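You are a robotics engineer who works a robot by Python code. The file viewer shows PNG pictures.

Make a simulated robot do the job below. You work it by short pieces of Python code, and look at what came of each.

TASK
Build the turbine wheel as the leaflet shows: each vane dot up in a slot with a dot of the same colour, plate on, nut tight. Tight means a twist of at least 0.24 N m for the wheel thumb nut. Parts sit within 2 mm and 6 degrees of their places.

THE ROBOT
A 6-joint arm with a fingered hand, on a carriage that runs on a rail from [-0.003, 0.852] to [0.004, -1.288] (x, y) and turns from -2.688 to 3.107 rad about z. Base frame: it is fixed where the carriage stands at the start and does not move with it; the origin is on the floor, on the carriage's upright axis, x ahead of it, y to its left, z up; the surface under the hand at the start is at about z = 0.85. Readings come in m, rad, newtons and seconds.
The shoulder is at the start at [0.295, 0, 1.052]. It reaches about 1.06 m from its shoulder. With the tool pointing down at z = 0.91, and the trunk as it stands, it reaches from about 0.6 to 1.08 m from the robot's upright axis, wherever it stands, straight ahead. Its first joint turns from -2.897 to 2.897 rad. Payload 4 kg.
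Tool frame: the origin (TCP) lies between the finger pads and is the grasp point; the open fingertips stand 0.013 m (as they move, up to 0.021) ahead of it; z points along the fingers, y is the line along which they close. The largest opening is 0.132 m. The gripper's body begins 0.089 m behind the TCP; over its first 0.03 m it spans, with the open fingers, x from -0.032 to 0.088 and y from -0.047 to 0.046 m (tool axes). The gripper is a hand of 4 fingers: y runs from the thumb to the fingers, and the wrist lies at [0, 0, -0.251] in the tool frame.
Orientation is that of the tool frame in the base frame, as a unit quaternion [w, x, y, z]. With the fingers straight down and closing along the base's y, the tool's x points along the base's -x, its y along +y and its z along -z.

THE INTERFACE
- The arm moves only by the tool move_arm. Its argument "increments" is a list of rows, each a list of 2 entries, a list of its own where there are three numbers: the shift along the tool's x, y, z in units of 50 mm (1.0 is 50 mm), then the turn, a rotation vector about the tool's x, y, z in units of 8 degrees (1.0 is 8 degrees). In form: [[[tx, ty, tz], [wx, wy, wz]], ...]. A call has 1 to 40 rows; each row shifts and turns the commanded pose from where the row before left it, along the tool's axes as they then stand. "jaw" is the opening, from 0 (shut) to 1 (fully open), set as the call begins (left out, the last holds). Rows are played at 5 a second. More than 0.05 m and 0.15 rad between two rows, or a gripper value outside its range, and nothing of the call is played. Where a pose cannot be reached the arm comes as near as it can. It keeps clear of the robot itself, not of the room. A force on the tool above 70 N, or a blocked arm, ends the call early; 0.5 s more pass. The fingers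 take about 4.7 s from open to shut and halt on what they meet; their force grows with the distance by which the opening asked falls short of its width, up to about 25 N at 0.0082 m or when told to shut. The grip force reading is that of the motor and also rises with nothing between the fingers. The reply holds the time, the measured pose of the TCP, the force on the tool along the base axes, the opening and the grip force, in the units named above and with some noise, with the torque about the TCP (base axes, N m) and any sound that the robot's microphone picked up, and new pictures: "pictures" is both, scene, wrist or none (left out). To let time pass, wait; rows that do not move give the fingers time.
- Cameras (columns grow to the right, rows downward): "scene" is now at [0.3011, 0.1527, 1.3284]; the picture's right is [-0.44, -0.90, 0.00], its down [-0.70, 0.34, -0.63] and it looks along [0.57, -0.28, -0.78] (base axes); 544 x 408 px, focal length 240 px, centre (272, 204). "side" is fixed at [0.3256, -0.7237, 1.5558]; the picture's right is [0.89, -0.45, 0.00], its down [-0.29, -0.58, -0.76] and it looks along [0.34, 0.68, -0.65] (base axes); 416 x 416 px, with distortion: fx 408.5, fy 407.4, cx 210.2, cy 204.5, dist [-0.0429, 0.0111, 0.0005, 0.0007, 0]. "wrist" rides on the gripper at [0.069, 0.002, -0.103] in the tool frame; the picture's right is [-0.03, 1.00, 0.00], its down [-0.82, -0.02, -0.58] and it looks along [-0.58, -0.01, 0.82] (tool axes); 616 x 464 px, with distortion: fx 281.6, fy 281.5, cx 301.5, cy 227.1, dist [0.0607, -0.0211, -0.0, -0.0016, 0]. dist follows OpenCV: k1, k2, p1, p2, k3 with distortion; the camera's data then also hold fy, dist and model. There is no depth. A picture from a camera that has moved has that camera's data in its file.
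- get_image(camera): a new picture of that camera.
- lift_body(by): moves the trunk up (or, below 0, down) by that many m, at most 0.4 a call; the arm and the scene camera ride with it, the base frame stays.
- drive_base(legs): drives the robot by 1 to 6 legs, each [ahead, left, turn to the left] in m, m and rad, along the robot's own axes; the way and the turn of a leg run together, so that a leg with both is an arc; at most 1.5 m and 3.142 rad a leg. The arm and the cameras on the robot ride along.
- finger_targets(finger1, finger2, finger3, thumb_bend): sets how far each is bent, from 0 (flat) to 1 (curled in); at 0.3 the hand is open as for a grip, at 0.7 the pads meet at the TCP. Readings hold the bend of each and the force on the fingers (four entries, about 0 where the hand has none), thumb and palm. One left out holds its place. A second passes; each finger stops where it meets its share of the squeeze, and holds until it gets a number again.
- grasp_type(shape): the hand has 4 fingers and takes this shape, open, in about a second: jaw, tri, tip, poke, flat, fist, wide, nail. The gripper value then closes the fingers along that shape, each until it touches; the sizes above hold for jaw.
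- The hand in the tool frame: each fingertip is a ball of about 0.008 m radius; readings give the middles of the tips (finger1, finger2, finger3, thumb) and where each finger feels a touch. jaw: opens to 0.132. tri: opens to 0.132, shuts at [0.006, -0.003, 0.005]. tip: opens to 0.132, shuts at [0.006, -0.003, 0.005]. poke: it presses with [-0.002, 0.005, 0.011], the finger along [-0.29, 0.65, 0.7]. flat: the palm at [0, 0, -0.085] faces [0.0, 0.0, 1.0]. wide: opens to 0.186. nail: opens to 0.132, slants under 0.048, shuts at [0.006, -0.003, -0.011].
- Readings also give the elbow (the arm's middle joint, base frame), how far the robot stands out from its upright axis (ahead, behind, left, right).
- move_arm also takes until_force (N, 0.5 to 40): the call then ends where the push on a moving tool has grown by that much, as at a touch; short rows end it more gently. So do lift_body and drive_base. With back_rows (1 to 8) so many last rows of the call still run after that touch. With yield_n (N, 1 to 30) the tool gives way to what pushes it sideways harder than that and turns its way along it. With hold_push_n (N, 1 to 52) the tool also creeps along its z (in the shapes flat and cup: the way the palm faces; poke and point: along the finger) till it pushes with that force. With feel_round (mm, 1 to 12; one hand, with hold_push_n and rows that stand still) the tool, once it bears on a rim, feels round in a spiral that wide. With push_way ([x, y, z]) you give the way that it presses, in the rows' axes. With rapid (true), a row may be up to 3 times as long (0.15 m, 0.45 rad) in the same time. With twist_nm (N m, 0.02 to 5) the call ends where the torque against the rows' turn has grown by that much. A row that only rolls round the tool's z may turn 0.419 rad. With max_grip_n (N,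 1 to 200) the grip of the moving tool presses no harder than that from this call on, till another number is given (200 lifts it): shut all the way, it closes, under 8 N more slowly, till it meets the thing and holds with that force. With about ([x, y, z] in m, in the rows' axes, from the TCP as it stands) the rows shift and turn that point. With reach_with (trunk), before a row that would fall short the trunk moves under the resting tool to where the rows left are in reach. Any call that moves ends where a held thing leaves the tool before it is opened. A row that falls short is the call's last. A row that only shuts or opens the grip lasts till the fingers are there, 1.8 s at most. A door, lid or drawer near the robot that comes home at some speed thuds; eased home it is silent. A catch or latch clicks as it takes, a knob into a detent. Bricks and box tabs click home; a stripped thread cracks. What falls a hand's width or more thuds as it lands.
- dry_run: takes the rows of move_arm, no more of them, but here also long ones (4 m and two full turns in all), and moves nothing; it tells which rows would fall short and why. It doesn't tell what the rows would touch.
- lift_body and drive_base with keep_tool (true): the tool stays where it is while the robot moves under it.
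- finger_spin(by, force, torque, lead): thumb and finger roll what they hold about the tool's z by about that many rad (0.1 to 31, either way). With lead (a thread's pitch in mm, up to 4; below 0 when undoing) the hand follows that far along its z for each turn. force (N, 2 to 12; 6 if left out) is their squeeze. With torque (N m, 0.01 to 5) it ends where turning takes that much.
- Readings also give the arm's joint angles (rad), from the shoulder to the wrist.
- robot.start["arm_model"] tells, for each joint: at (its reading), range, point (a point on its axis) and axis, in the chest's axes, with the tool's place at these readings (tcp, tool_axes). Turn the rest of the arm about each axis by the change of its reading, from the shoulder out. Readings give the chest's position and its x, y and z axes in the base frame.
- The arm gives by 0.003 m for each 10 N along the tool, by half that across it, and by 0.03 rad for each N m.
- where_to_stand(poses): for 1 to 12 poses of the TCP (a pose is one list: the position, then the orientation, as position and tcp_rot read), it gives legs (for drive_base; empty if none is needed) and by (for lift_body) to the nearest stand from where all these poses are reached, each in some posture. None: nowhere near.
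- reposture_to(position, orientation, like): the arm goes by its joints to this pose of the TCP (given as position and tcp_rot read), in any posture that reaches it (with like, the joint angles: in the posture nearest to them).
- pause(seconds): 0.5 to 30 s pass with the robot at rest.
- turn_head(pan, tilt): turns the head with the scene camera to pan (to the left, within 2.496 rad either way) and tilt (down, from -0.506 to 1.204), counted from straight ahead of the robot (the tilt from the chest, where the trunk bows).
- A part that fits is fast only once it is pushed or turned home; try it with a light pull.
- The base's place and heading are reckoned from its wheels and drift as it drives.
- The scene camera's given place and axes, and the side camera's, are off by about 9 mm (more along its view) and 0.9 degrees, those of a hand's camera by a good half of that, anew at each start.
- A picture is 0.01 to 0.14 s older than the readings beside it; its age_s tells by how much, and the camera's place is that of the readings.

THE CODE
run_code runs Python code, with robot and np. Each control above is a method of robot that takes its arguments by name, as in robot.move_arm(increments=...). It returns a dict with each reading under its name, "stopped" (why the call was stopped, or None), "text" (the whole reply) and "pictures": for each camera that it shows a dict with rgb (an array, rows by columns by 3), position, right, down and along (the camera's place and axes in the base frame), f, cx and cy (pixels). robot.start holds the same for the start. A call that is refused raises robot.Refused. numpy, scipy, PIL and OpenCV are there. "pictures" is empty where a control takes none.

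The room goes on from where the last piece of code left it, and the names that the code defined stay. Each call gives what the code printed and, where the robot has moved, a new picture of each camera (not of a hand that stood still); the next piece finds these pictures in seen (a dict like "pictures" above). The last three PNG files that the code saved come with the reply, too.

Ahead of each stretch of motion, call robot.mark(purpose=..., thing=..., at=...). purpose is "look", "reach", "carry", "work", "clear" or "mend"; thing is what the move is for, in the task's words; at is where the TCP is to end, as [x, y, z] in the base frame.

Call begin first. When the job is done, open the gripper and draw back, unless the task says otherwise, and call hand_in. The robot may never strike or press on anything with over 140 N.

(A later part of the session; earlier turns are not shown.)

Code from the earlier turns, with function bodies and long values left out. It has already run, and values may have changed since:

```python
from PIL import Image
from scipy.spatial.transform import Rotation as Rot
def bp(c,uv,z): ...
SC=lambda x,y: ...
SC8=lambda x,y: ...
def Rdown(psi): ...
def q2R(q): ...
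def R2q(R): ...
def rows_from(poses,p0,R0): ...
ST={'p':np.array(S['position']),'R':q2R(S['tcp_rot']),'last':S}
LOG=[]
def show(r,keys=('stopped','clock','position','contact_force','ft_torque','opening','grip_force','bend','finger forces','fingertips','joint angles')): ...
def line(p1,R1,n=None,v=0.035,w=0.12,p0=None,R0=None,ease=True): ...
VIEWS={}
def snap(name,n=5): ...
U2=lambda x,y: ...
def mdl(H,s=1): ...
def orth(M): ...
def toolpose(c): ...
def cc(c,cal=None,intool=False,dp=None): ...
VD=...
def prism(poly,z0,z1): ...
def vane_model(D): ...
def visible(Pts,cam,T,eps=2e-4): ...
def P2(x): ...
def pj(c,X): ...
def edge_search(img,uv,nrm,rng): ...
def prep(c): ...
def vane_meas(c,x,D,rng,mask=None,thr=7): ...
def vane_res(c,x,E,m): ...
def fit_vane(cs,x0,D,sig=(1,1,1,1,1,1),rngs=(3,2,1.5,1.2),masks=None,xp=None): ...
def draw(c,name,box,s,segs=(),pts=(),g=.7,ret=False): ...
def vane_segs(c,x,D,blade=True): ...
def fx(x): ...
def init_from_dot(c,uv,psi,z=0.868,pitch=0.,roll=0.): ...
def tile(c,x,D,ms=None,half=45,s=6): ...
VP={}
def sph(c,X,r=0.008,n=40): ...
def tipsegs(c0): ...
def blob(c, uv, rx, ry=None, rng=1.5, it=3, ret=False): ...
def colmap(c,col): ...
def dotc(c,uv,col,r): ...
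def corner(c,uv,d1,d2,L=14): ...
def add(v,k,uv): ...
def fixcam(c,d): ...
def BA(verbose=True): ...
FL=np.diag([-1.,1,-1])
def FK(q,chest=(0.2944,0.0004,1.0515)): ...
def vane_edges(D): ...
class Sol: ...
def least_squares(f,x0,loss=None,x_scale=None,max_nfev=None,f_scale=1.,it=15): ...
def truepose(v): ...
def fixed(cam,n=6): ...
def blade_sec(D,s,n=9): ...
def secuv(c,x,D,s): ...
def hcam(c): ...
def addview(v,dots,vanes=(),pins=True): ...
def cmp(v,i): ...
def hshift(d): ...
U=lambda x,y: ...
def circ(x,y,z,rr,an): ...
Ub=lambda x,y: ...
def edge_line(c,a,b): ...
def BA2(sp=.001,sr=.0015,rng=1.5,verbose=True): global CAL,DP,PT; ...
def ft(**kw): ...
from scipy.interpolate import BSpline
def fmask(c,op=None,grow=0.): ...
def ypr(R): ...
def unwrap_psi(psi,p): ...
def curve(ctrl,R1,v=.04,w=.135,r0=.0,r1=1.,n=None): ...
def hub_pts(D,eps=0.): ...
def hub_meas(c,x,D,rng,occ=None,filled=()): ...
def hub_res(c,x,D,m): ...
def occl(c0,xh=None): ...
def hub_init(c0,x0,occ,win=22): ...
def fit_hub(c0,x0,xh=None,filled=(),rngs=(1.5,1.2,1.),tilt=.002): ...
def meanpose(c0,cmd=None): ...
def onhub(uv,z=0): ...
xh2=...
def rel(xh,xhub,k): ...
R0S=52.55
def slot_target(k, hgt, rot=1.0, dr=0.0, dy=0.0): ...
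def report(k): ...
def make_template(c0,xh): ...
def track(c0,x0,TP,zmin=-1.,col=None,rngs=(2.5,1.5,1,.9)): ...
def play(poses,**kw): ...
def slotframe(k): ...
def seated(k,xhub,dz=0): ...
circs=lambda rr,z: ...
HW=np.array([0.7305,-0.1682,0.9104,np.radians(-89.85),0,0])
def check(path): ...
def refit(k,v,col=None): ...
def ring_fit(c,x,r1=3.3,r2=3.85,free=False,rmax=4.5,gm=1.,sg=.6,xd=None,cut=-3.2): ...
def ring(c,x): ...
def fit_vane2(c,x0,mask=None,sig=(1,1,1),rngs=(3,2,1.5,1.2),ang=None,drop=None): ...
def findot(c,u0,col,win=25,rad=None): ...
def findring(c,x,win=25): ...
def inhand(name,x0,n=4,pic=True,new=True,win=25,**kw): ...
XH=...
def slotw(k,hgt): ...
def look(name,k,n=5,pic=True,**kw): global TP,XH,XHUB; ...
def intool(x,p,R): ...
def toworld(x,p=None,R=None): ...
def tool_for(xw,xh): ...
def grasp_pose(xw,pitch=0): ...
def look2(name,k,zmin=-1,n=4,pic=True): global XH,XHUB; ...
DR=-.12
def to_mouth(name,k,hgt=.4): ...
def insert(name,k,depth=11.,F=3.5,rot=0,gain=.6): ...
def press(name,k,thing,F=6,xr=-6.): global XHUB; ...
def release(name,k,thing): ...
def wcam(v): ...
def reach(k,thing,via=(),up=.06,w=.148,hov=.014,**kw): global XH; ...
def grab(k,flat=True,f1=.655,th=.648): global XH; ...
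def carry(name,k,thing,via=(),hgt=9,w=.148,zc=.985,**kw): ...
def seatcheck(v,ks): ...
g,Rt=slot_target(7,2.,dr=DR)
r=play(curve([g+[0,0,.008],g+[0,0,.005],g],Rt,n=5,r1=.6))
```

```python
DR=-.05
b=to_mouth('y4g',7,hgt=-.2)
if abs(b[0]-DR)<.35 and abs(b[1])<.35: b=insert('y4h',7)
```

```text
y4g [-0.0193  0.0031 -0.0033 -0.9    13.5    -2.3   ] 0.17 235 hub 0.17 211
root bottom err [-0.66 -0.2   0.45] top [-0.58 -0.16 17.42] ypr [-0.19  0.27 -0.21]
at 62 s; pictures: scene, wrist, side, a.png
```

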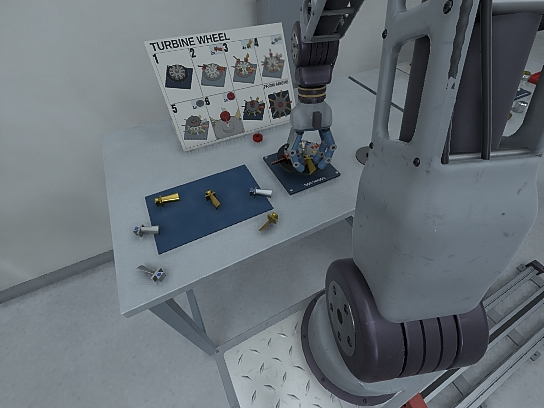

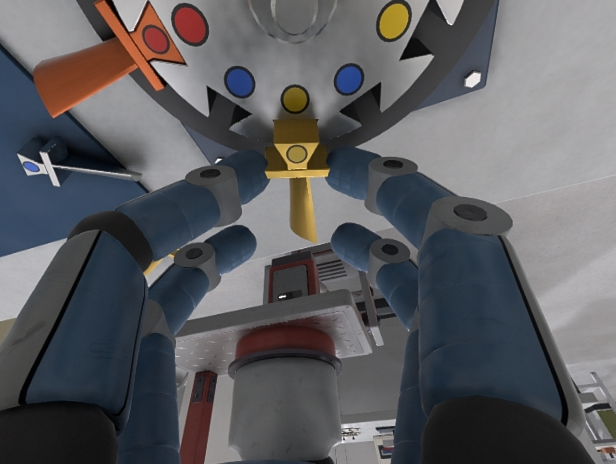

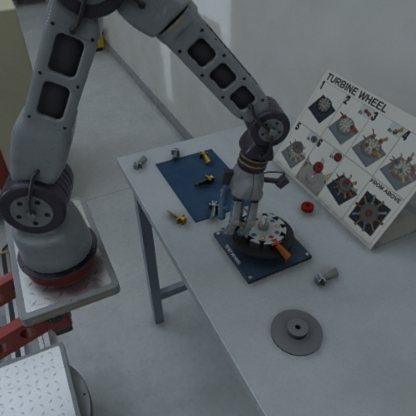

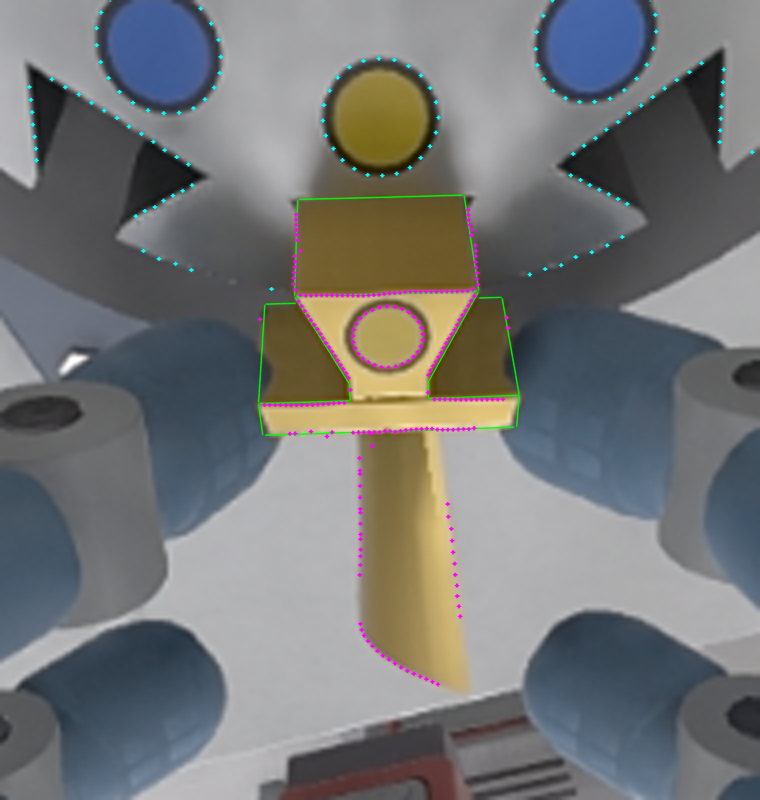

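```python
JI=[0,1,3,4,5,6]
def IK(p,R,q0):
    def full(y):
        q=np.zeros(7);q[JI]=y;return q
    def f(y):
        a,A=FK(full(y)); return np.r_[(a-p)*1e5,Rot.from_matrix(A@R.T).as_rotvec()*3e4]
    return full(least_squares(f,np.array(q0)[JI]).x)
for v in['h2','h3','h4','h6','r2e','r2f','r2g','r2h','r2i','r2j','y4e','y4e2','y4f','y4g']:
    c0=VIEWS[v]; ck=c0['read']['clock']; p,R,_=[l for l in LOG if l[2]['clock']<=ck][-1]; xh=c0.get('xhub',xh2)
    tp,tR=tool_for(HW,xh); pt=np.array([.027,0,.02]); err=(tp+tR@pt)-(p+R@pt); q=IK(p,R,c0['read']['joint angles']); qv=IK(tp,tR,q)
    print(v,'err',(1000*err).round(2),'rot',(1000*Rot.from_matrix(tR@R.T).as_rotvec()).round(1),'qcmd',(1000*q[JI]).round(1),'read-cmd',(1000*(c0['read']['joint angles']-q))[JI].round(1),'vis-cmd',(1000*(qv-q))[JI].round(1))
```

```text
h2 err [ 0.5  -0.09 -0.23] rot [-0.8 -4.9 -1.4] qcmd [ 496.8  275.7 2099.1  -15.9  573.5 -515.1] read-cmd [ 2.2 -1.7  5.9  3.9 -8.5 -1.9] vis-cmd [ 0.5 -0.8  2.8  2.6 -6.7 -1. ]
h3 err [ 0.32 -0.43  0.66] rot [-1.7 -3.7  0. ] qcmd [ 502.   323.8 2115.8  -37.9  517.1 -493. ] read-cmd [ 1.  -2.8  3.2  0.9 -6.1 -3. ] vis-cmd [ 0.7 -2.   1.4  0.6 -3.5 -1.1]
h4 err [ 0.38 -0.05  0.83] rot [-1.  -4.7  0. ] qcmd [ 501.   329.  2117.5  -38.7  510.2 -491.2] read-cmd [-0.  -3.   4.5  1.7 -6.2 -0.8] vis-cmd [ 0.5 -2.7  2.1  2.7 -4.  -2.5]
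h6 err [ 0.63 -0.04  1.18] rot [-1.2 -1.5 -3.1] qcmd [ 487.4  338.6 2150.7 -108.   440.9 -414.1] read-cmd [-0.4 -1.6  1.3 -4.  -0.9  7.1] vis-cmd [-1.2 -2.  -0.9 -2.8  1.3  6.6]
r2e err [ 0.18  0.59 -0.23] rot [ 2.2 -2.4  1. ] qcmd [ 224.3  287.1 2114.1   15.2  734.7 2913. ] read-cmd [-1.3 -1.1  4.9  1.8 -3.7 -4. ] vis-cmd [ 0.2 -0.6  1.6  4.  -2.8 -4.3]
r2f err [1.16 0.68 0.82] rot [-0.3 -1.1  1.9] qcmd [ 248.2  333.4 2082.4   89.5  777.4 2834.9] read-cmd [-4.2 -0.4  1.6 -0.5 -0.4  1.1] vis-cmd [-2.1 -0.2 -2.6 -0.2  1.7  0.4]
r2g err [ 0.82  0.27 -0.42] rot [-1.   0.1  2.1] qcmd [ 249.1  335.6 2087.    90.   770.7 2833.2] read-cmd [-3.1  1.4  0.  -1.  -0.7  0.8] vis-cmd [-1.6  2.  -1.7 -1.4 -0.4  0.6]
r2h err [0.75 0.02 0.29] rot [-1.1 -1.   1.6] qcmd [ 248.   336.7 2086.5   90.1  770.  2834.2] read-cmd [-4.   0.3  0.5 -1.1 -2.   1.8] vis-cmd [-0.9  0.2 -1.3 -1.2 -0.1  0.2]
r2i err [1.04 0.51 0.98] rot [-0.7 -0.6  1.7] qcmd [ 247.6  355.7 2095.5   92.9  742.1 2830.8] read-cmd [-3.6 -1.7  0.5 -1.9  1.9  2.2] vis-cmd [-2.  -0.5 -2.7 -1.   2.4  1.1]
r2j err [1.15 0.48 0.87] rot [ 0.2 -1.   1.8] qcmd [ 247.6  355.7 2095.5   92.9  742.1 2830.8] read-cmd [-3.6 -1.7  0.5 -1.9 -0.1  2.2] vis-cmd [-1.4 -0.2 -2.9  0.4  2.2 -0.6]
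y4e err [ 0.19  0.08 -0.55] rot [-2.   0.7  0.9] qcmd [ 369.5  222.8 2221.   -19.4  747.8 1520.4] read-cmd [-1.5 -0.8  4.   0.4 -2.8 -0.4] vis-cmd [-1.7  1.2  0.2 -3.1 -1.5  3.3]
y4e2 err [ 0.23 -0.01  0.02] rot [-1.2  1.9  1.1] qcmd [ 369.5  222.8 2221.   -19.4  747.8 1520.4] read-cmd [-1.5 -0.8  4.  -1.6 -3.8  1.6] vis-cmd [-1.4  1.  -1.7 -2.6  2.   2.3]
y4f err [ 0.6  -0.03  0.31] rot [-2.6  1.3 -4.2] qcmd [ 344.7  329.2 2099.9  -49.3  941.7 1559.3] read-cmd [-2.7 -1.2  3.1 -1.7 -2.7  6.7] vis-cmd [-1.8  0.8 -2.3 -1.7  2.1  7.4]
y4g err [ 1.14 -0.    0.83] rot [-2.7  1.1 -4.2] qcmd [ 343.   332.1 2102.5  -49.   936.4 1561. ] read-cmd [-1.  -2.1  2.5 -2.  -1.4  6. ] vis-cmd [-2.2  0.7 -4.1 -1.5  3.8  7.7]
at 62 s; pictures: none, as the robot has not moved
```

```python
def insert(name,k,depth=11.,F=3.5,rot=0,gain=1.):
    g,Rt=slot_target(k,0.,rot=rot,dr=DR); z0=(g[2]-ST['p'][2])*1000
    if rot==0: g[:2]=ST['p'][:2]+gain*(g[:2]-ST['p'][:2])
    else: z0=-report(k)[2]
    zs=[z0+.3]+[z for z in (1.,3.,5.5,8.5,11) if z0+.8<z<depth-1]+[depth]
    r=play([(g-[0,0,z/1000],Rt) for z in zs],until_force=F); show(r,('clock','contact_force','finger forces','touch'))
    return look2(name,k,-.004)
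b=insert('y4h',7,depth=11)
```

```text
clock : 63.2
contact_force : [-0.1, 0.3, -0.9]
finger forces : [9.5, 0.0, 0.1, 0.0, 9.8, 0.1]
touch : [[0.0185, 0.0157, 0.0057], None, None, [0.0177, -0.01, 0.0062]]
psi 162.42 z axis [-0.2252  0.0384 -0.9735]
y4h [-0.0196  0.0031 -0.0026 -0.9    14.4    -1.8   ] 0.26 207 hub 0.21 199
root bottom err [ -0.31   0.16 -10.4 ] top [0.02 0.06 6.46] ypr [-0.21  1.12  0.25]
at 63 s; pictures: scene, wrist, side, a.png
```

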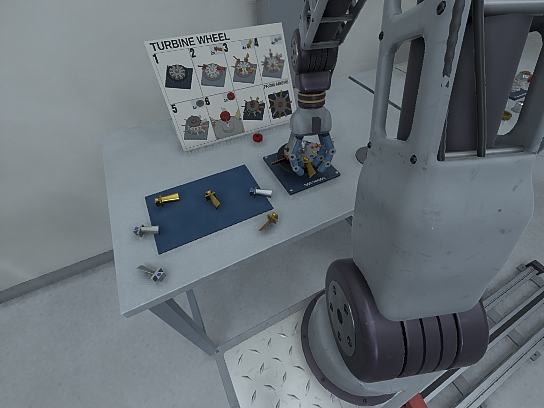

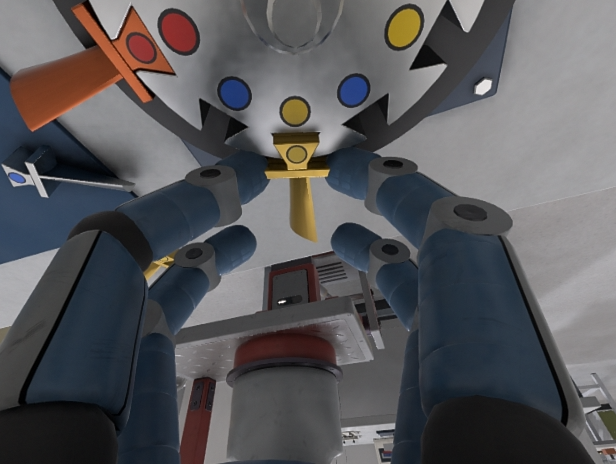

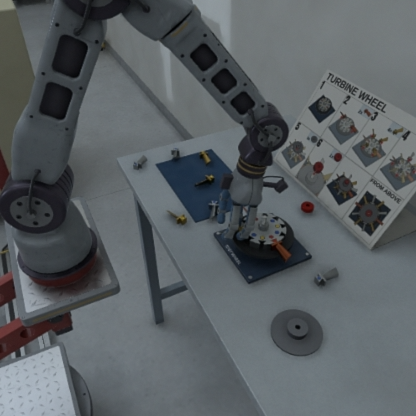

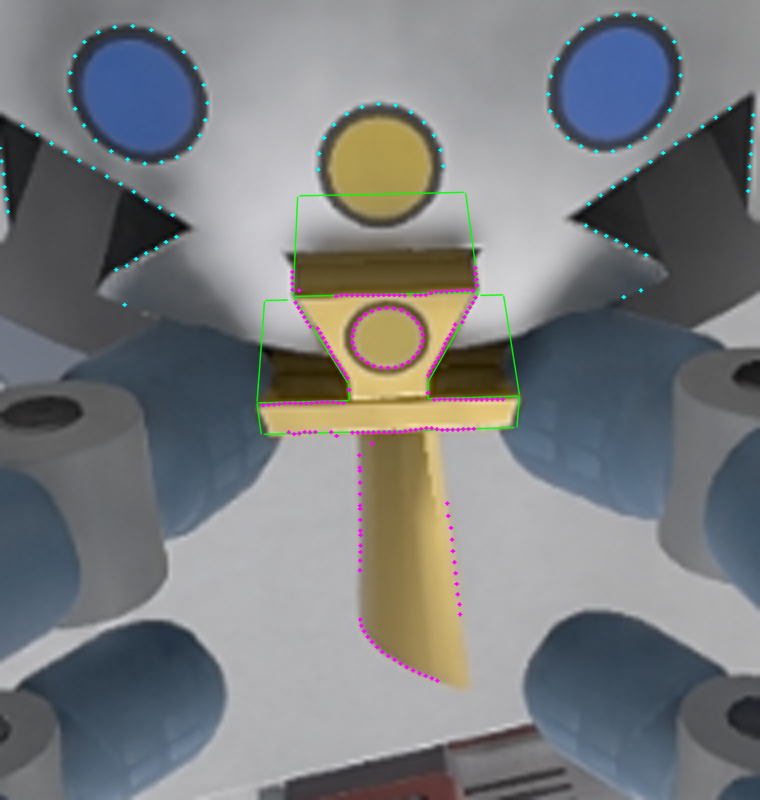

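```python
b=release('y4j',7,'first yellow-dot vane')
if -16.3<b[2]<-8: r=press('y4k',7,'first yellow-dot vane')
```

```text
[0.0, 0.1, 0.0, 0.0, 0.0, 0.1] [1.0, 0.1, -0.7]
y4j [-0.0196  0.0028 -0.0037 -1.4    19.8    -0.7   ] 0.24 205 hub 0.21 206
root bottom err [ -1.6    0.31 -10.85] top [ 0.28 -0.19  5.24] ypr [-0.42  6.52  1.47]
[1.0, -0.5, 0.2] [0.0, 0.1, 0.0, 0.1, 0.0, 0.1]
>> stopped in row 4: the force on the tool changed by as much as was asked; the commanded pose now lies on the row's line, as far along as the tool got
clock : 67.1
contact_force : [0.0, -0.2, 2.3]
finger forces : [0.0, 0.1, 0.0, 0.1, 2.9, 0.0]
touch : [None, None, None, [0.0222, -0.0291, 0.0143]]
psi 162.37 z axis [-0.1398 -0.0574 -0.9885]
thumb centre in hub frame r 46.8 z 11.0
at 67 s; pictures: scene, wrist, side, a.png
```

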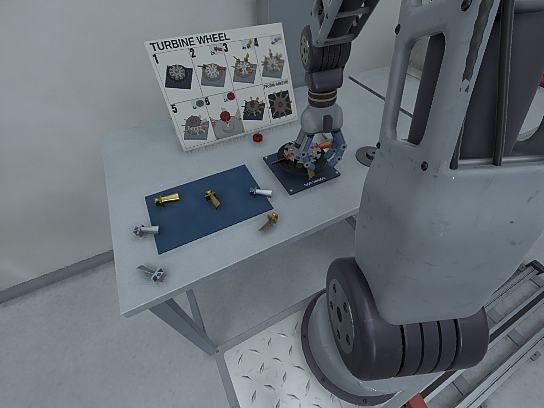

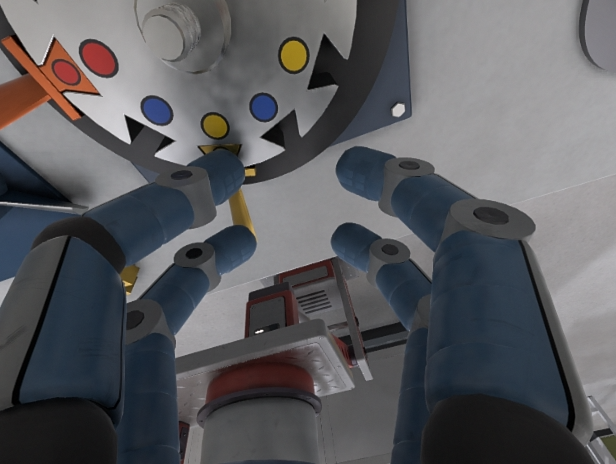

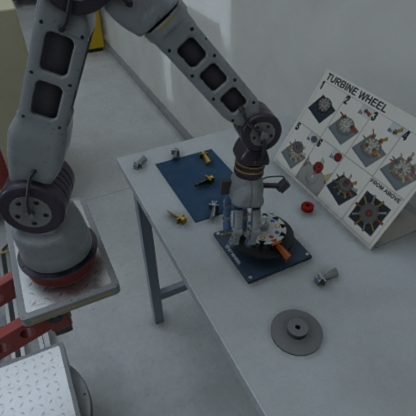

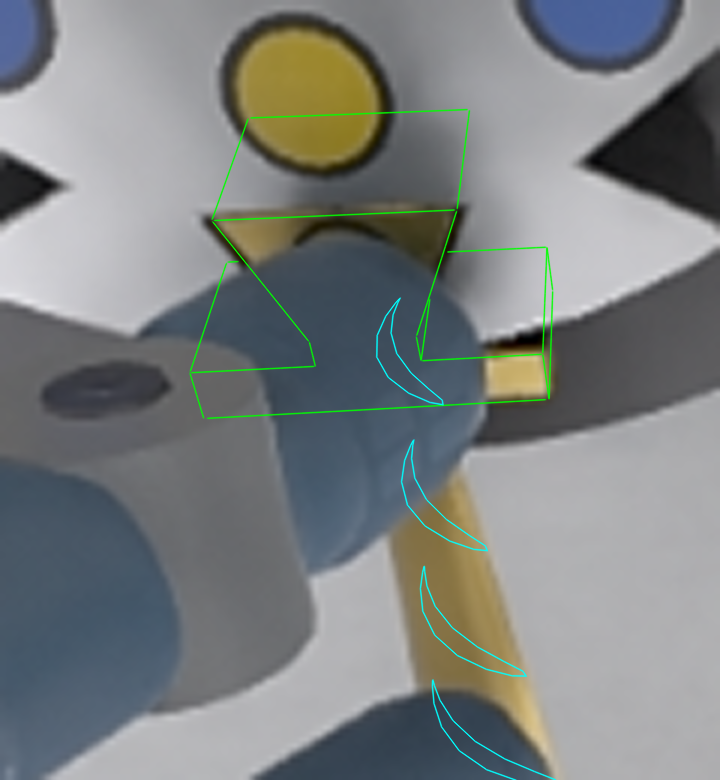

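```python
FILLED=[0,5,7]; GP=np.array([.0022,0,0.])
for pit in(0,-4,-8):
    g,Rt=grasp_pose(VP['y1'],np.radians(pit)); print(pit,g,IK(g,Rt,[0,.2,0,2.5,0,.4,2.7]).round(3),robot.dry_run(increments=rows_from([(g-[0,0,.002],Rt)],ST['p'],ST['R']))['text'].split('\n')[0])
g,Rt=grasp_pose(VP['y1']); print(robot.where_to_stand(poses=[[*map(float,g),*map(float,R2q(Rt))]])['text'])
for dz in(-.1,-.06,.06): print(dz,IK(g-[0,0,dz],Rt,[0,.2,0,2.5,0,.4,2.7]).round(3))
```

```text
0 [0.5853 0.0197 0.8714] [-0.066  0.192  0.     2.586 -0.     0.364  2.8  ] would fall short: row 1 (row 1: joint 3 at its end (1 is at the shoulder); short by 0.017 m and 0.07 rad; the last pose is in reach with the trunk moved by 0.05 m; with reach_with the robot looks for a place from which the rows are in reach)
-4 [0.5854 0.0193 0.8728] [-0.01   0.2    0.     2.568  0.163  0.406  2.591] would fall short: row 1 (row 1: joint 3 at its end (1 is at the shoulder); short by 0.005 m and 0.017 rad; the last pose is in reach with the trunk moved by -0.05 m; with reach_with the robot looks for a place from which the rows are in reach)
-8 [0.5856 0.0189 0.8741] [0.044 0.213 0.    2.549 0.287 0.458 2.426] every row is in reach
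legs: []
by: -0.1
-0.1 [-0.066 -0.066  0.     2.481 -0.     0.727  2.799]
-0.06 [-0.066  0.025  0.     2.532 -0.     0.584  2.799]
0.06 [-0.066  0.387  0.     2.608 -0.001  0.146  2.8  ]
at 67 s; pictures: scene, wrist, side
```

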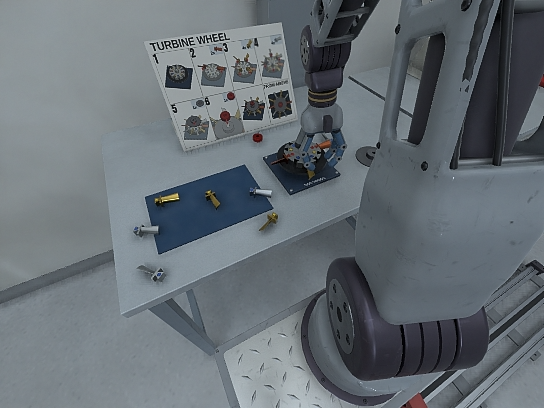

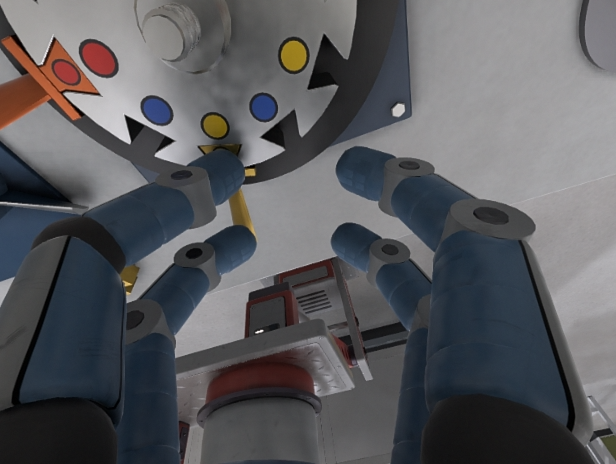

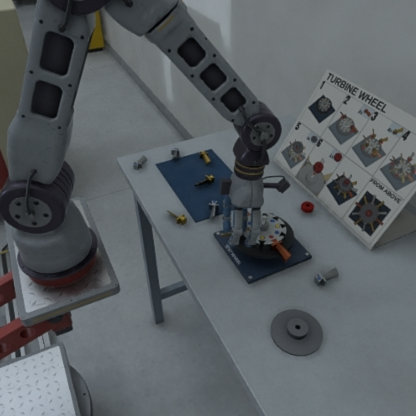

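```python
def reach(k,thing,via=(),up=.06,w=.148,hov=.014,pitch=0,ap=.085,**kw):
    global XH,PITCH
    PITCH=np.radians(pitch); xw=VP[k]; g,Rt=grasp_pose(xw,PITCH); p=ST['p']
    path=curve([p+[0,0,up]]+list(via)+[[g[0],g[1],g[2]+ap],g+[0,0,hov]],Rt,r0=.05,r1=.92,w=w,v=.045); print(len(path),g)
    assert check(path)
    robot.mark(purpose='reach',thing=thing,at=g.tolist())
    r=play(path,jaw=.27,**({'rapid':True} if w>.15 else {}),**kw); show(r,('clock','contact_force','joint angles'))
    XH,e=inhand(k+'a',intool(xw,ST['p'],ST['R'])); c0=VIEWS[k+'a']; d=meanpose(c0)[0]-ST['p']; ST['p']=ST['p']+.6*d; print('read-cmd',(1000*d).round(1),'world',fx(toworld(XH,*meanpose(c0,ST['p']))),fx(xw)); return e
def grab(k,flat=True,f1=.668,th=.655):
    global XH
    xw=toworld(XH)
    if flat: xw[4:]=0
    g,Rt=grasp_pose(xw,PITCH); g=g-[0,0,.0007]
    r=play(curve([g+[0,0,.007],g],Rt,n=3,r1=.67)); XH,e=inhand(k+'b',intool(xw,ST['p'],ST['R']),win=10)
    if not(abs(e[0])<.9 and abs(e[1])<1.8 and -.7<e[2]<.9):
        r=play([(hshift(e*.8),ST['R'])]); x0=XH.copy(); x0[:3]-=e*.8/1000; XH,e=inhand(k+'b2',x0,win=10)
    assert abs(e[0])<1.1 and abs(e[1])<2 and -.9<e[2]<1.2
    r=ft(finger1=f1,thumb_bend=th); show(r,('clock','contact_force','finger forces','fingertips','touch')); XH,e=inhand(k+'c',XH,win=18); return e
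e=reach('y1','second yellow-dot vane',up=.045,pitch=-8.5,ap=.1)
```

```text
9 [0.5857 0.0188 0.8743]
clock : 69.4
contact_force : [-1.0, -0.5, -0.6]
joint angles : [0.045, 0.178, 0.0, 2.541, 0.269, 0.503, 2.445]
psi 113.57 z axis [-0.0587  0.1291 -0.9899]
y1a in hand [-0.0234 -0.0001 -0.0193 -0.3     8.9    -0.3   ] n 235 rms 0.33 ring 5.2 sc 7.7 grip pt [ -3.24  -0.13 -14.67]
read-cmd [-0.   0.2 -1.4] world [  0.5946  -0.0013   0.8644 113.2      0.7     -0.2   ] [  0.594   -0.0005   0.8664 113.4      0.1      0.    ]
at 69 s; pictures: scene, wrist, side, a.png
```

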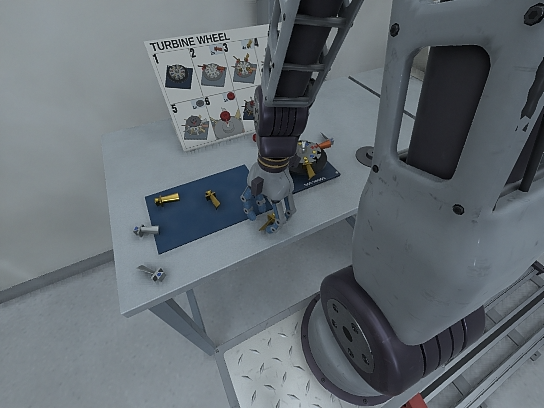

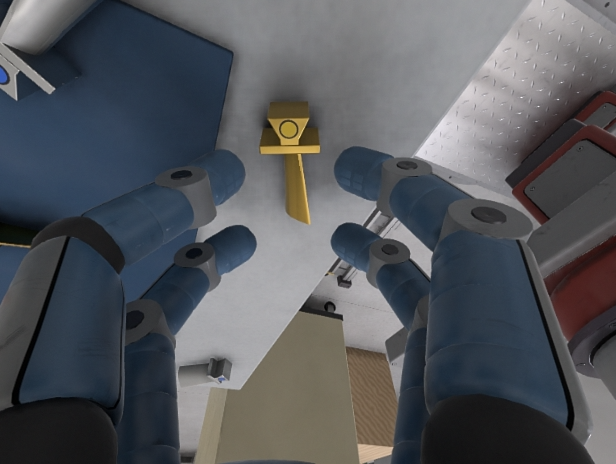

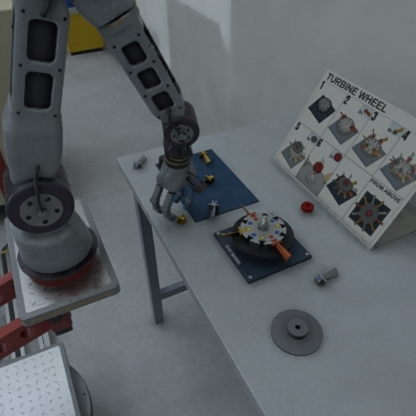

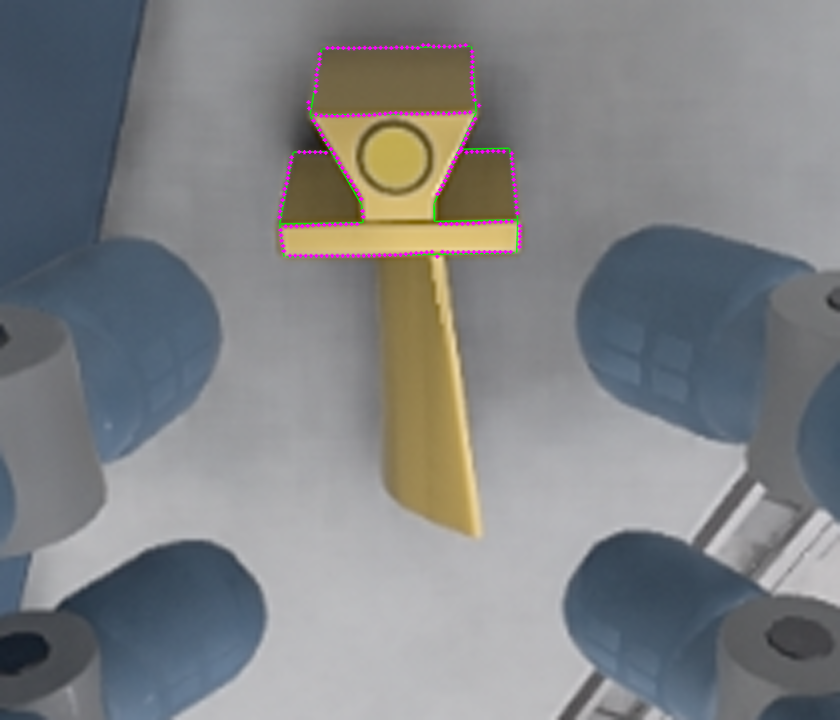

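```python
e=grab('y1')
```

```text
y1b in hand [-0.0202  0.0004 -0.0037 -0.      9.     -0.    ] n 259 rms 0.41 ring 5.8 sc 7.7 grip pt [-0.04  0.38  0.92]
y1b2 in hand [-0.0202  0.0002 -0.0034  0.1     8.9     0.1   ] n 264 rms 0.39 ring 6.1 sc 7.7 grip pt [-0.07  0.25  1.25]
Traceback (most recent call last):
  File "code68", line 2, in <module>
    e=grab('y1')
  File "code67", line 18, in grab
    assert abs(e[0])<1.1 and abs(e[1])<2 and -.9<e[2]<1.2
           ^^^^^^^^^^^^^^^^^^^^^^^^^^^^^^^^^^^^^^^^^^^^^^
AssertionError
at 71 s; pictures: scene, wrist, side, a.png
```

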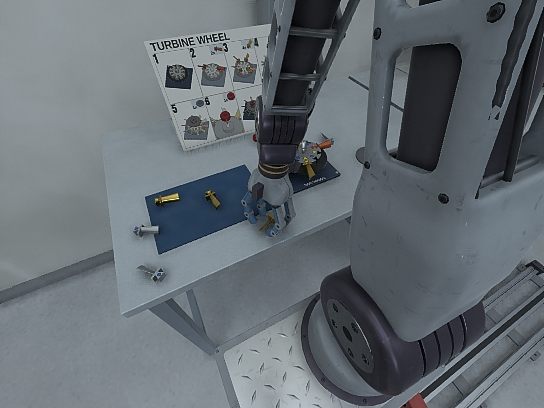

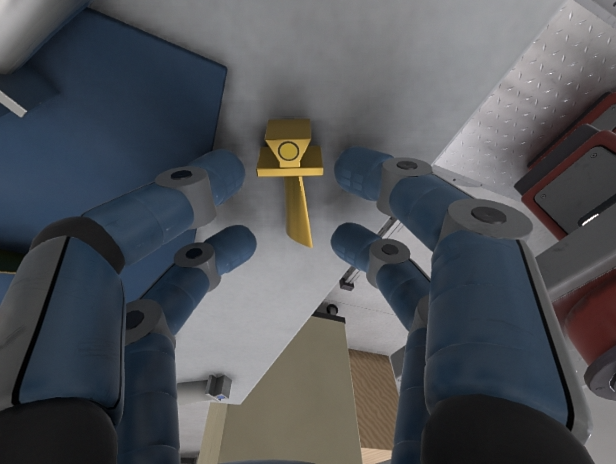

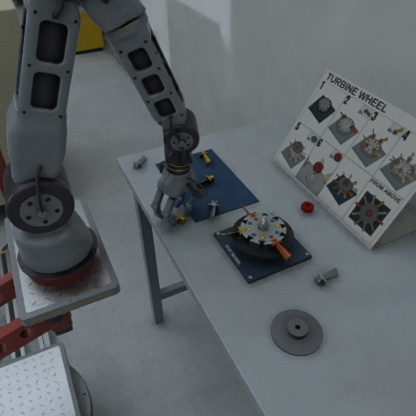

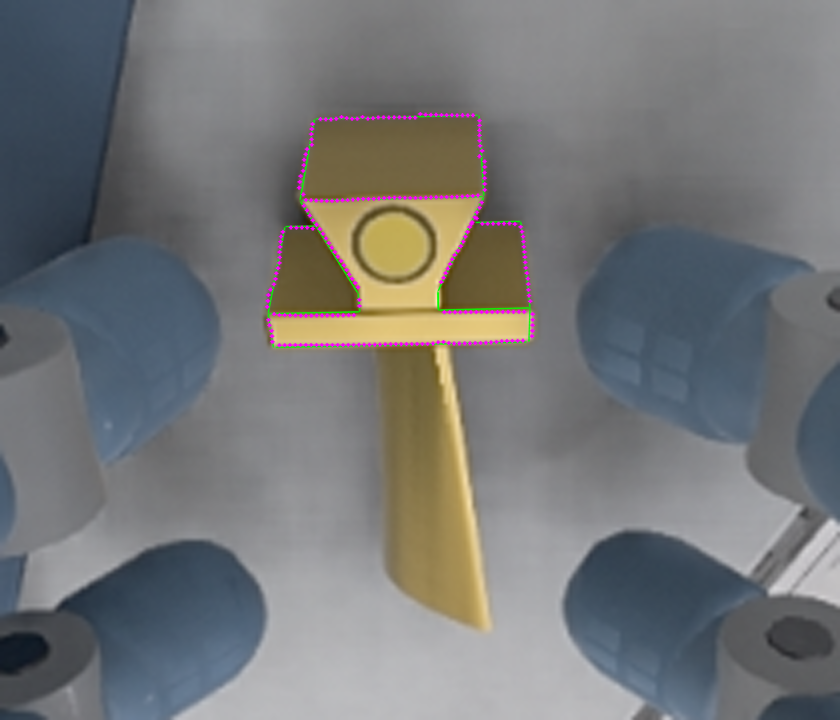

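```python
r=play([(ST['p']+[0,0,.0011],ST['R'])]); XH,e=inhand('y1b3',XH,win=10)
if abs(e[0])<1.1 and -.9<e[2]<.9:
    r=ft(finger1=.668,thumb_bend=.655); show(r,('clock','contact_force','finger forces','fingertips','touch')); XH,e=inhand('y1c',XH,win=18)
```

```text
y1b3 in hand [-0.0205  0.0002 -0.0051  0.2     8.9     0.    ] n 262 rms 0.35 ring 5.8 sc 7.7 grip pt [-0.32  0.25 -0.44]
clock : 72.5
contact_force : [-0.8, 1.2, 2.0]
finger forces : [7.4, 0.0, 0.1, 0.0, 8.0, 0.0]
fingertips : [[0.0186, 0.0193, 0.0077], [-0.0181, 0.0264, 0.0055], [-0.0185, -0.0258, 0.0058], [0.0177, -0.0171, 0.0051]]
touch : [[0.0186, 0.0142, 0.0071], None, None, [0.0195, -0.0113, 0.0052]]
psi 113.07 z axis [-0.0536  0.1287 -0.9902]
y1c in hand [-0.0207  0.001  -0.0052 -0.9     9.2    -3.    ] n 219 rms 0.38 ring 5.3 sc 7.7 grip pt [-0.48  0.96 -0.55]
at 73 s; pictures: scene, wrist, side, a.png
```

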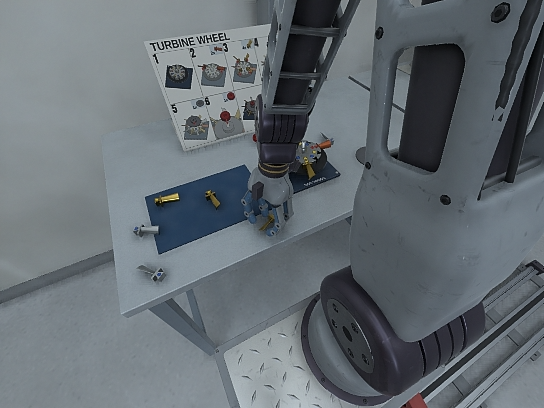

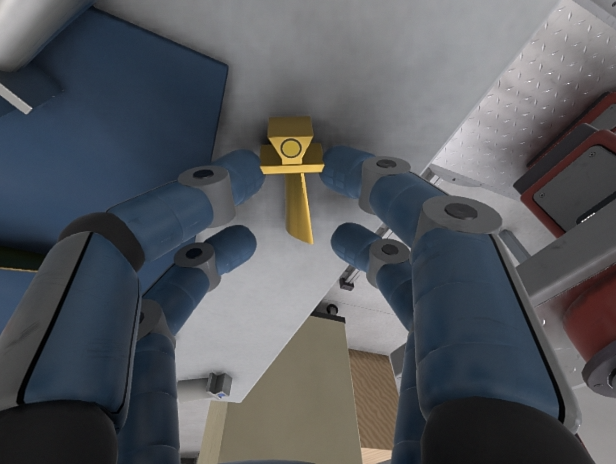

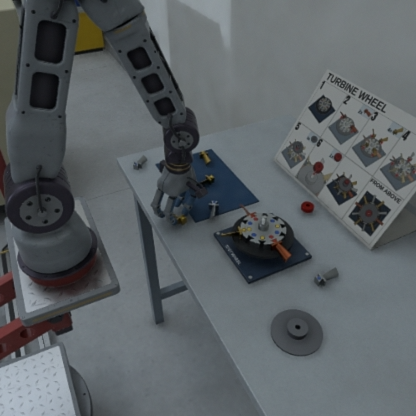

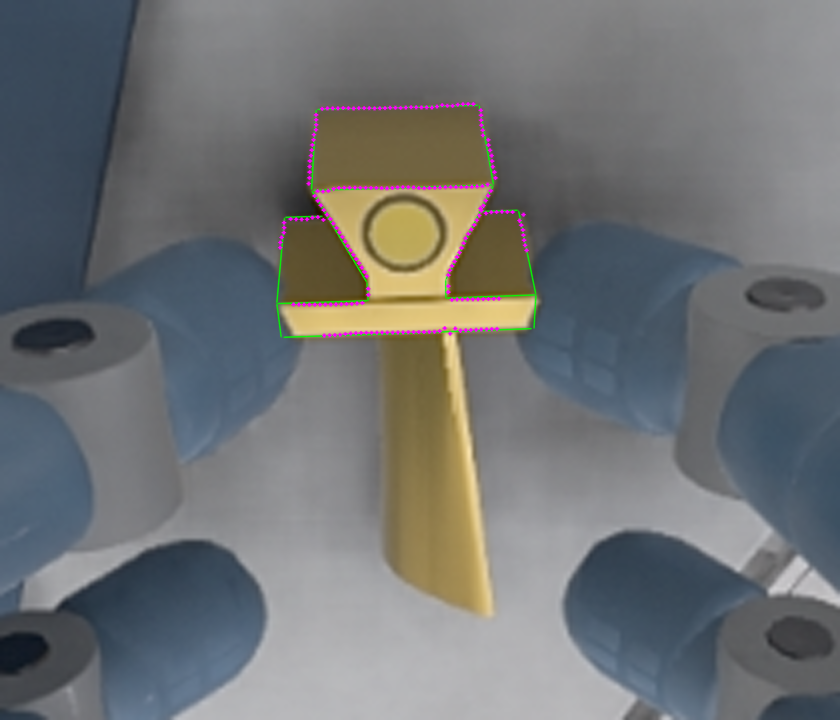

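```python
g,Rt=tool_for(slotw(9,-6),XH); robot.mark(purpose='carry',thing='second yellow-dot vane',at=g.tolist())
r=play([(ST['p']+[0,0,z],ST['R']) for z in(.005,.012)]); show(r,('clock','contact_force','finger forces','fingertips','touch')); XH,e=inhand('y1d',XH,win=18,rngs=(5,4,3,2,1.5,1.2))
```

```text
>> stopped in row 2: the held thing left the tool; the commanded pose is now the measured one
clock : 73.5
contact_force : [-0.3, 1.0, -0.1]
finger forces : [0.1, 0.0, 0.1, 0.0, 0.0, 0.1]
fingertips : [[0.0178, 0.0078, 0.0039], [-0.0181, 0.0264, 0.0055], [-0.0185, -0.0258, 0.0058], [0.0177, -0.0159, 0.0051]]
psi 113.07 z axis [-0.0553  0.1298 -0.99  ]
Traceback (most recent call last):
  File "code70", line 3, in <module>
    r=play([(ST['p']+[0,0,z],ST['R']) for z in(.005,.012)]); show(r,('clock','contact_force','finger forces','fingertips','touch')); XH,e=inhand('y1d',XH,win=18,rngs=(5,4,3,2,1.5,1.2))
                                                                                                                                          ~~~~~~^^^^^^^^^^^^^^^^^^^^^^^^^^^^^^^^^^^^^^^^
  File "code50", line 33, in inhand
    d=P2(x0)[0]+P2(x0)[1]@[-.007,0,0]; u,sc=findring(h,x0,win); assert sc>3.2,('no dot',sc); x0[:3]+=bp(h,u,d[2])-d
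                                                                       ^^^^^^
AssertionError: ('no dot', np.float64(2.2358015155405404))
at 73 s; pictures: scene, wrist, side
```

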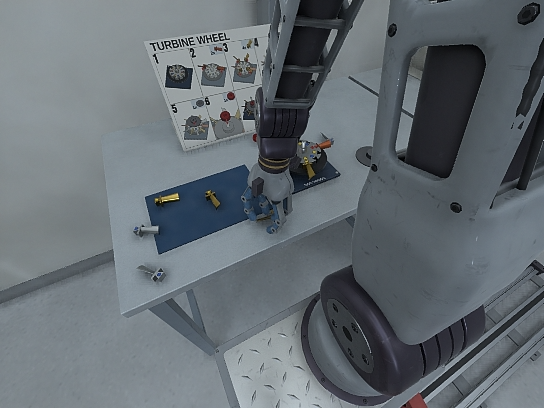

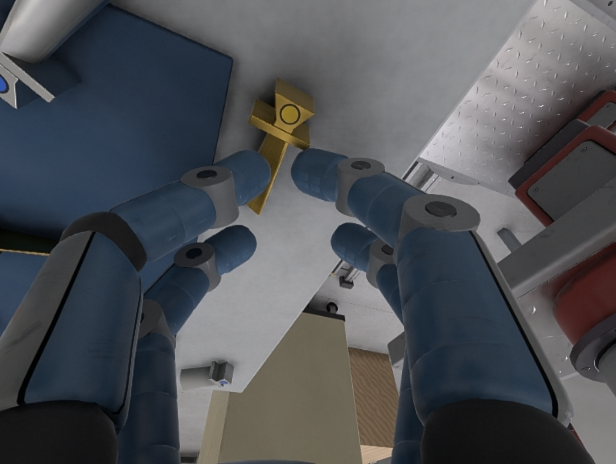

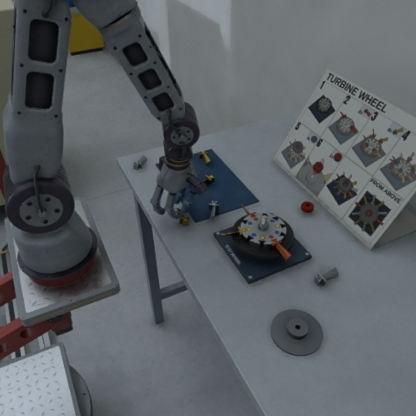

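```python
c0=VIEWS['y1d']; h=hcam(c0); pw,Rw=meanpose(c0); ST['p']=.5*(ST['p']+pw)
xw=VP['y1'].copy(); xw[2]=.865; xw[3]=np.radians(89); x0=intool(xw,pw,Rw); d=P2(x0)[0]+P2(x0)[1]@[-.007,0,0]; x0[:3]+=bp(h,(289.5,113),d[2])-d
XH,e=inhand('y1d',x0,new=False,win=6,rngs=(5,4,3,2,1.5,1.2),pic=False); xw=toworld(XH,pw,Rw); print(fx(xw),pw)
draw(h,'a.png',(200,60,400,260),4,vane_segs(h,XH,VD))
GP=np.array([.014,.0013,-.0058]); xw[4:]=0
for pit in(0,-4,-6,-8,-10):
    g,Rt=grasp_pose(xw,np.radians(pit)); print(pit,g,IK(g,Rt,[0,.2,0,2.5,0,.4,2.7]).round(3),IK(g+[0,0,.06],Rt,[0,.2,0,2.5,0,.4,2.7]).round(3))
ims=[]
for v,box in[('y4h',(0,0,190,210)),('r2c',(360,10,550,220))]: ims.append(draw(VIEWS[v],None,box,4,ret=True))
Image.fromarray(np.hstack(ims)).save('b.png')
```

```text
y1d in hand [ -0.0309  -0.0026  -0.0157 -29.6      7.6     -4.5   ] n 221 rms 0.28 ring 5.3 sc 7.7 grip pt [-10.98  -3.7  -11.02]
[ 0.6003 -0.0085  0.8645 83.8     0.5    -0.5   ] [0.5861 0.0181 0.8847]
0 [0.6027 0.0252 0.8637] [-0.08   0.242  0.     2.543 -0.     0.356  3.331] [-0.08   0.08   0.     2.496 -0.     0.566  3.331]
-4 [0.6027 0.0248 0.8651] [-0.023  0.236  0.     2.55   0.201  0.353  3.084] [-0.023  0.072  0.     2.502  0.13   0.562  3.163]
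-6 [0.6026 0.0245 0.8657] [0.006 0.235 0.    2.553 0.301 0.358 2.961] [0.007 0.071 0.    2.505 0.196 0.564 3.079]
-8 [0.6026 0.0243 0.8664] [0.036 0.235 0.    2.555 0.397 0.368 2.843] [0.036 0.07  0.    2.507 0.26  0.569 2.995]
-10 [0.6026 0.024  0.8671] [0.065 0.236 0.    2.557 0.485 0.381 2.731] [0.065 0.071 0.    2.509 0.323 0.578 2.913]
at 73 s; pictures: a.png, b.png
```

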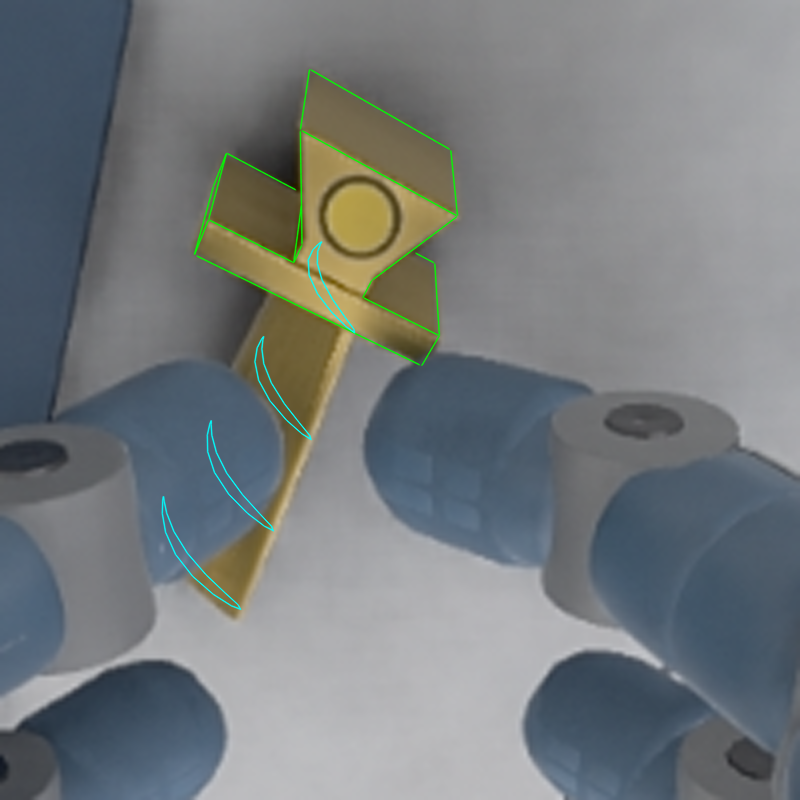

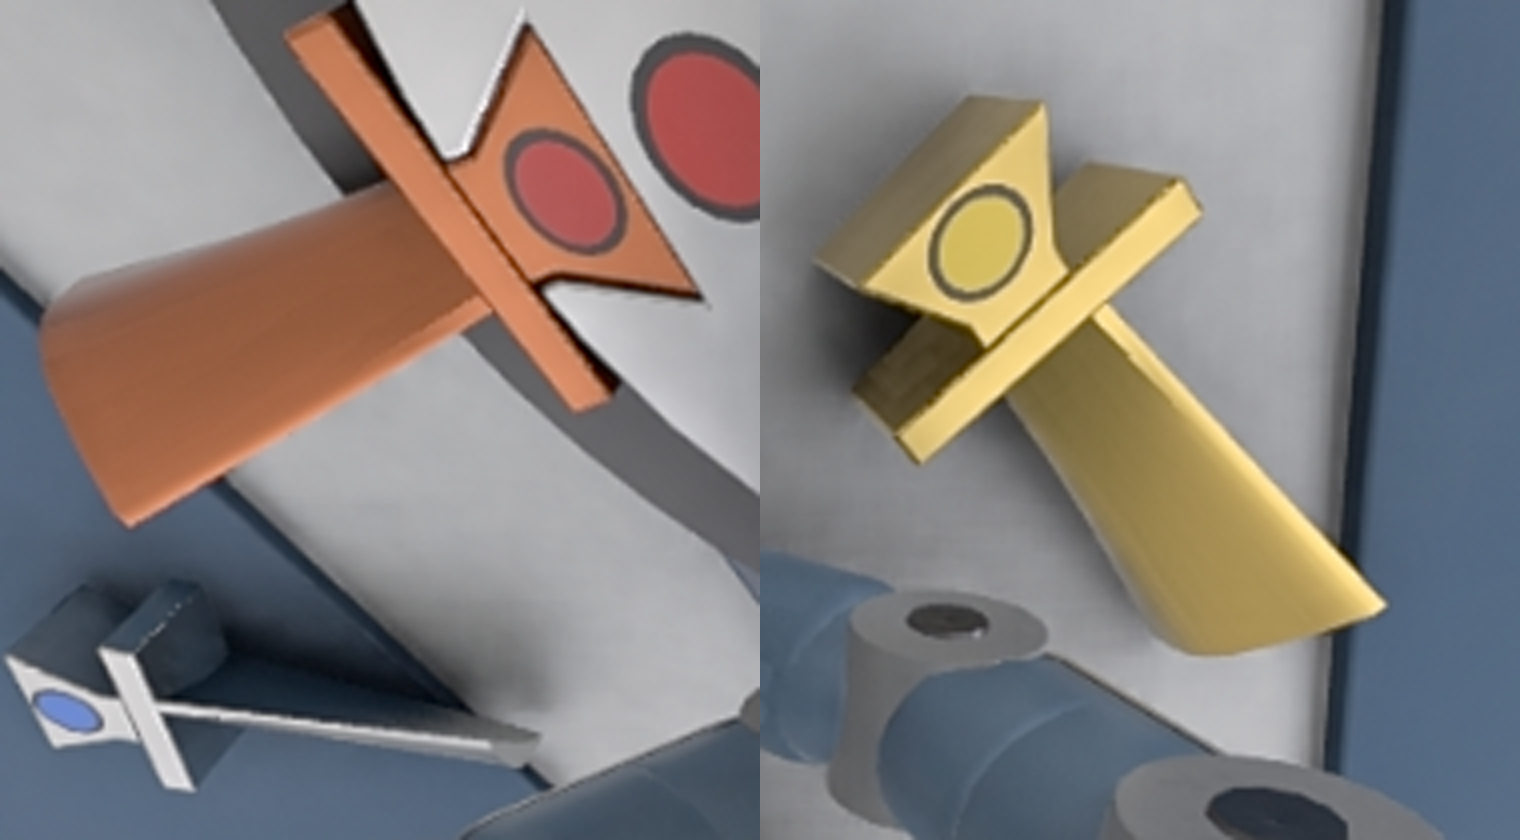

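```python
PITCH=np.radians(-8); GP=np.array([.0148,.002,-.0058]); g,Rt=grasp_pose(xw,PITCH)
robot.mark(purpose='mend',thing='second yellow-dot vane',at=g.tolist())
path=curve([ST['p']+[0.004,0.002,.005],g+[0,0,.023],g+[0,0,.012]],Rt,n=6,r1=.85); print(len(path)); assert check(path)
r=play(path,jaw=.155); show(r)
XH,e=inhand('y1f',intool(xw,ST['p'],ST['R']),win=12)
```

```text
60
Traceback (most recent call last):
  File "code72", line 4, in <module>
    path=curve([ST['p']+[0.004,0.002,.005],g+[0,0,.023],g+[0,0,.012]],Rt,n=6,r1=.85); print(len(path)); assert check(path)
                                                                                                               ~~~~~^^^^^^
  File "code43", line 6, in check
    r=robot.dry_run(increments=rows_from(path,ST['p'],ST['R'])); ok=r['text'].startswith('every row');
Refused: the rows must be a list of 1 to 40 entries
at 73 s; pictures: none, as the robot has not moved
```

```python
def near(a,b): return b+(a-b+np.pi)%(2*np.pi)-np.pi
def curve(ctrl,R1,v=.04,w=.135,r0=.0,r1=1.,n=None,short=None):
    P_=np.array([ST['p']]+[np.array(q,float) for q in ctrl]); k=min(2,len(P_)-1); kn=np.r_[[0]*k,np.linspace(0,1,len(P_)-k+1),[1]*k]
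    Q=BSpline(kn,P_,k)(np.linspace(0,1,400)); sl=np.r_[0,np.cumsum(np.linalg.norm(np.diff(Q,axis=0),axis=1))]
    q=ST['last']['joint angles']; e0,e1=ypr(ST['R']),ypr(R1); e0[0]=near(e0[0],-q[0]-q[6]-np.pi/2)
    e1[0]=near(e1[0],e0[0]) if (short or (short is None and n)) else unwrap_psi(e1[0],P_[-1])
    for n in range(n or 3,120):
        s=np.arange(0,n+1)/n; sp=.25*s+.75*(3*s*s-2*s**3); u=np.clip((s-r0)/(r1-r0),0,1); u=.65*u+.35*(3*u*u-2*u**3)
        ps=np.array([np.interp(sp*sl[-1],sl,Q[:,i]) for i in range(3)]).T; Rs=Rot.from_euler('ZYX',e0+(e1-e0)*u[:,None])
        if np.linalg.norm(np.diff(ps,axis=0),axis=1).max()<=v and (Rs[:-1].inv()*Rs[1:]).magnitude().max()<=w: break
    return [(p,R@FL) for p,R in zip(ps[1:],Rs[1:].as_matrix())]
path=curve([ST['p']+[0.004,0.002,.005],g+[0,0,.023],g+[0,0,.012]],Rt,n=6,r1=.85); print(len(path)); assert check(path)
r=play(path,jaw=.155); show(r)
XH,e=inhand('y1f',intool(xw,ST['p'],ST['R']),win=12)
```

```text
6
stopped : None
clock : 75.1
position : [0.6015, 0.0261, 0.8783]
contact_force : [-0.8, -0.1, 0.7]
ft_torque : [0.01, 0.0, 0.01]
opening : 0.0198
grip_force : 0.2
bend : [0.64, 0.64, 0.64, 0.64]
finger forces : [0.0, 0.0, 0.0, 0.0, 0.0, 0.0]
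fingertips : [[0.0186, 0.0184, 0.0057], [-0.0176, 0.0178, 0.0046], [-0.018, -0.0182, 0.0052], [0.0178, -0.0183, 0.0052]]
joint angles : [0.033, 0.201, 0.0, 2.552, 0.368, 0.403, 2.88]
psi 83.64 z axis [ 0.012   0.1393 -0.9902]
y1f in hand [-0.0337 -0.0025 -0.0085 -0.2     8.4     0.2   ] n 266 rms 0.30 ring 4.0 sc 7.7 grip pt [ -1.93  -0.57 -11.38]
at 75 s; pictures: scene, wrist, side, a.png
```

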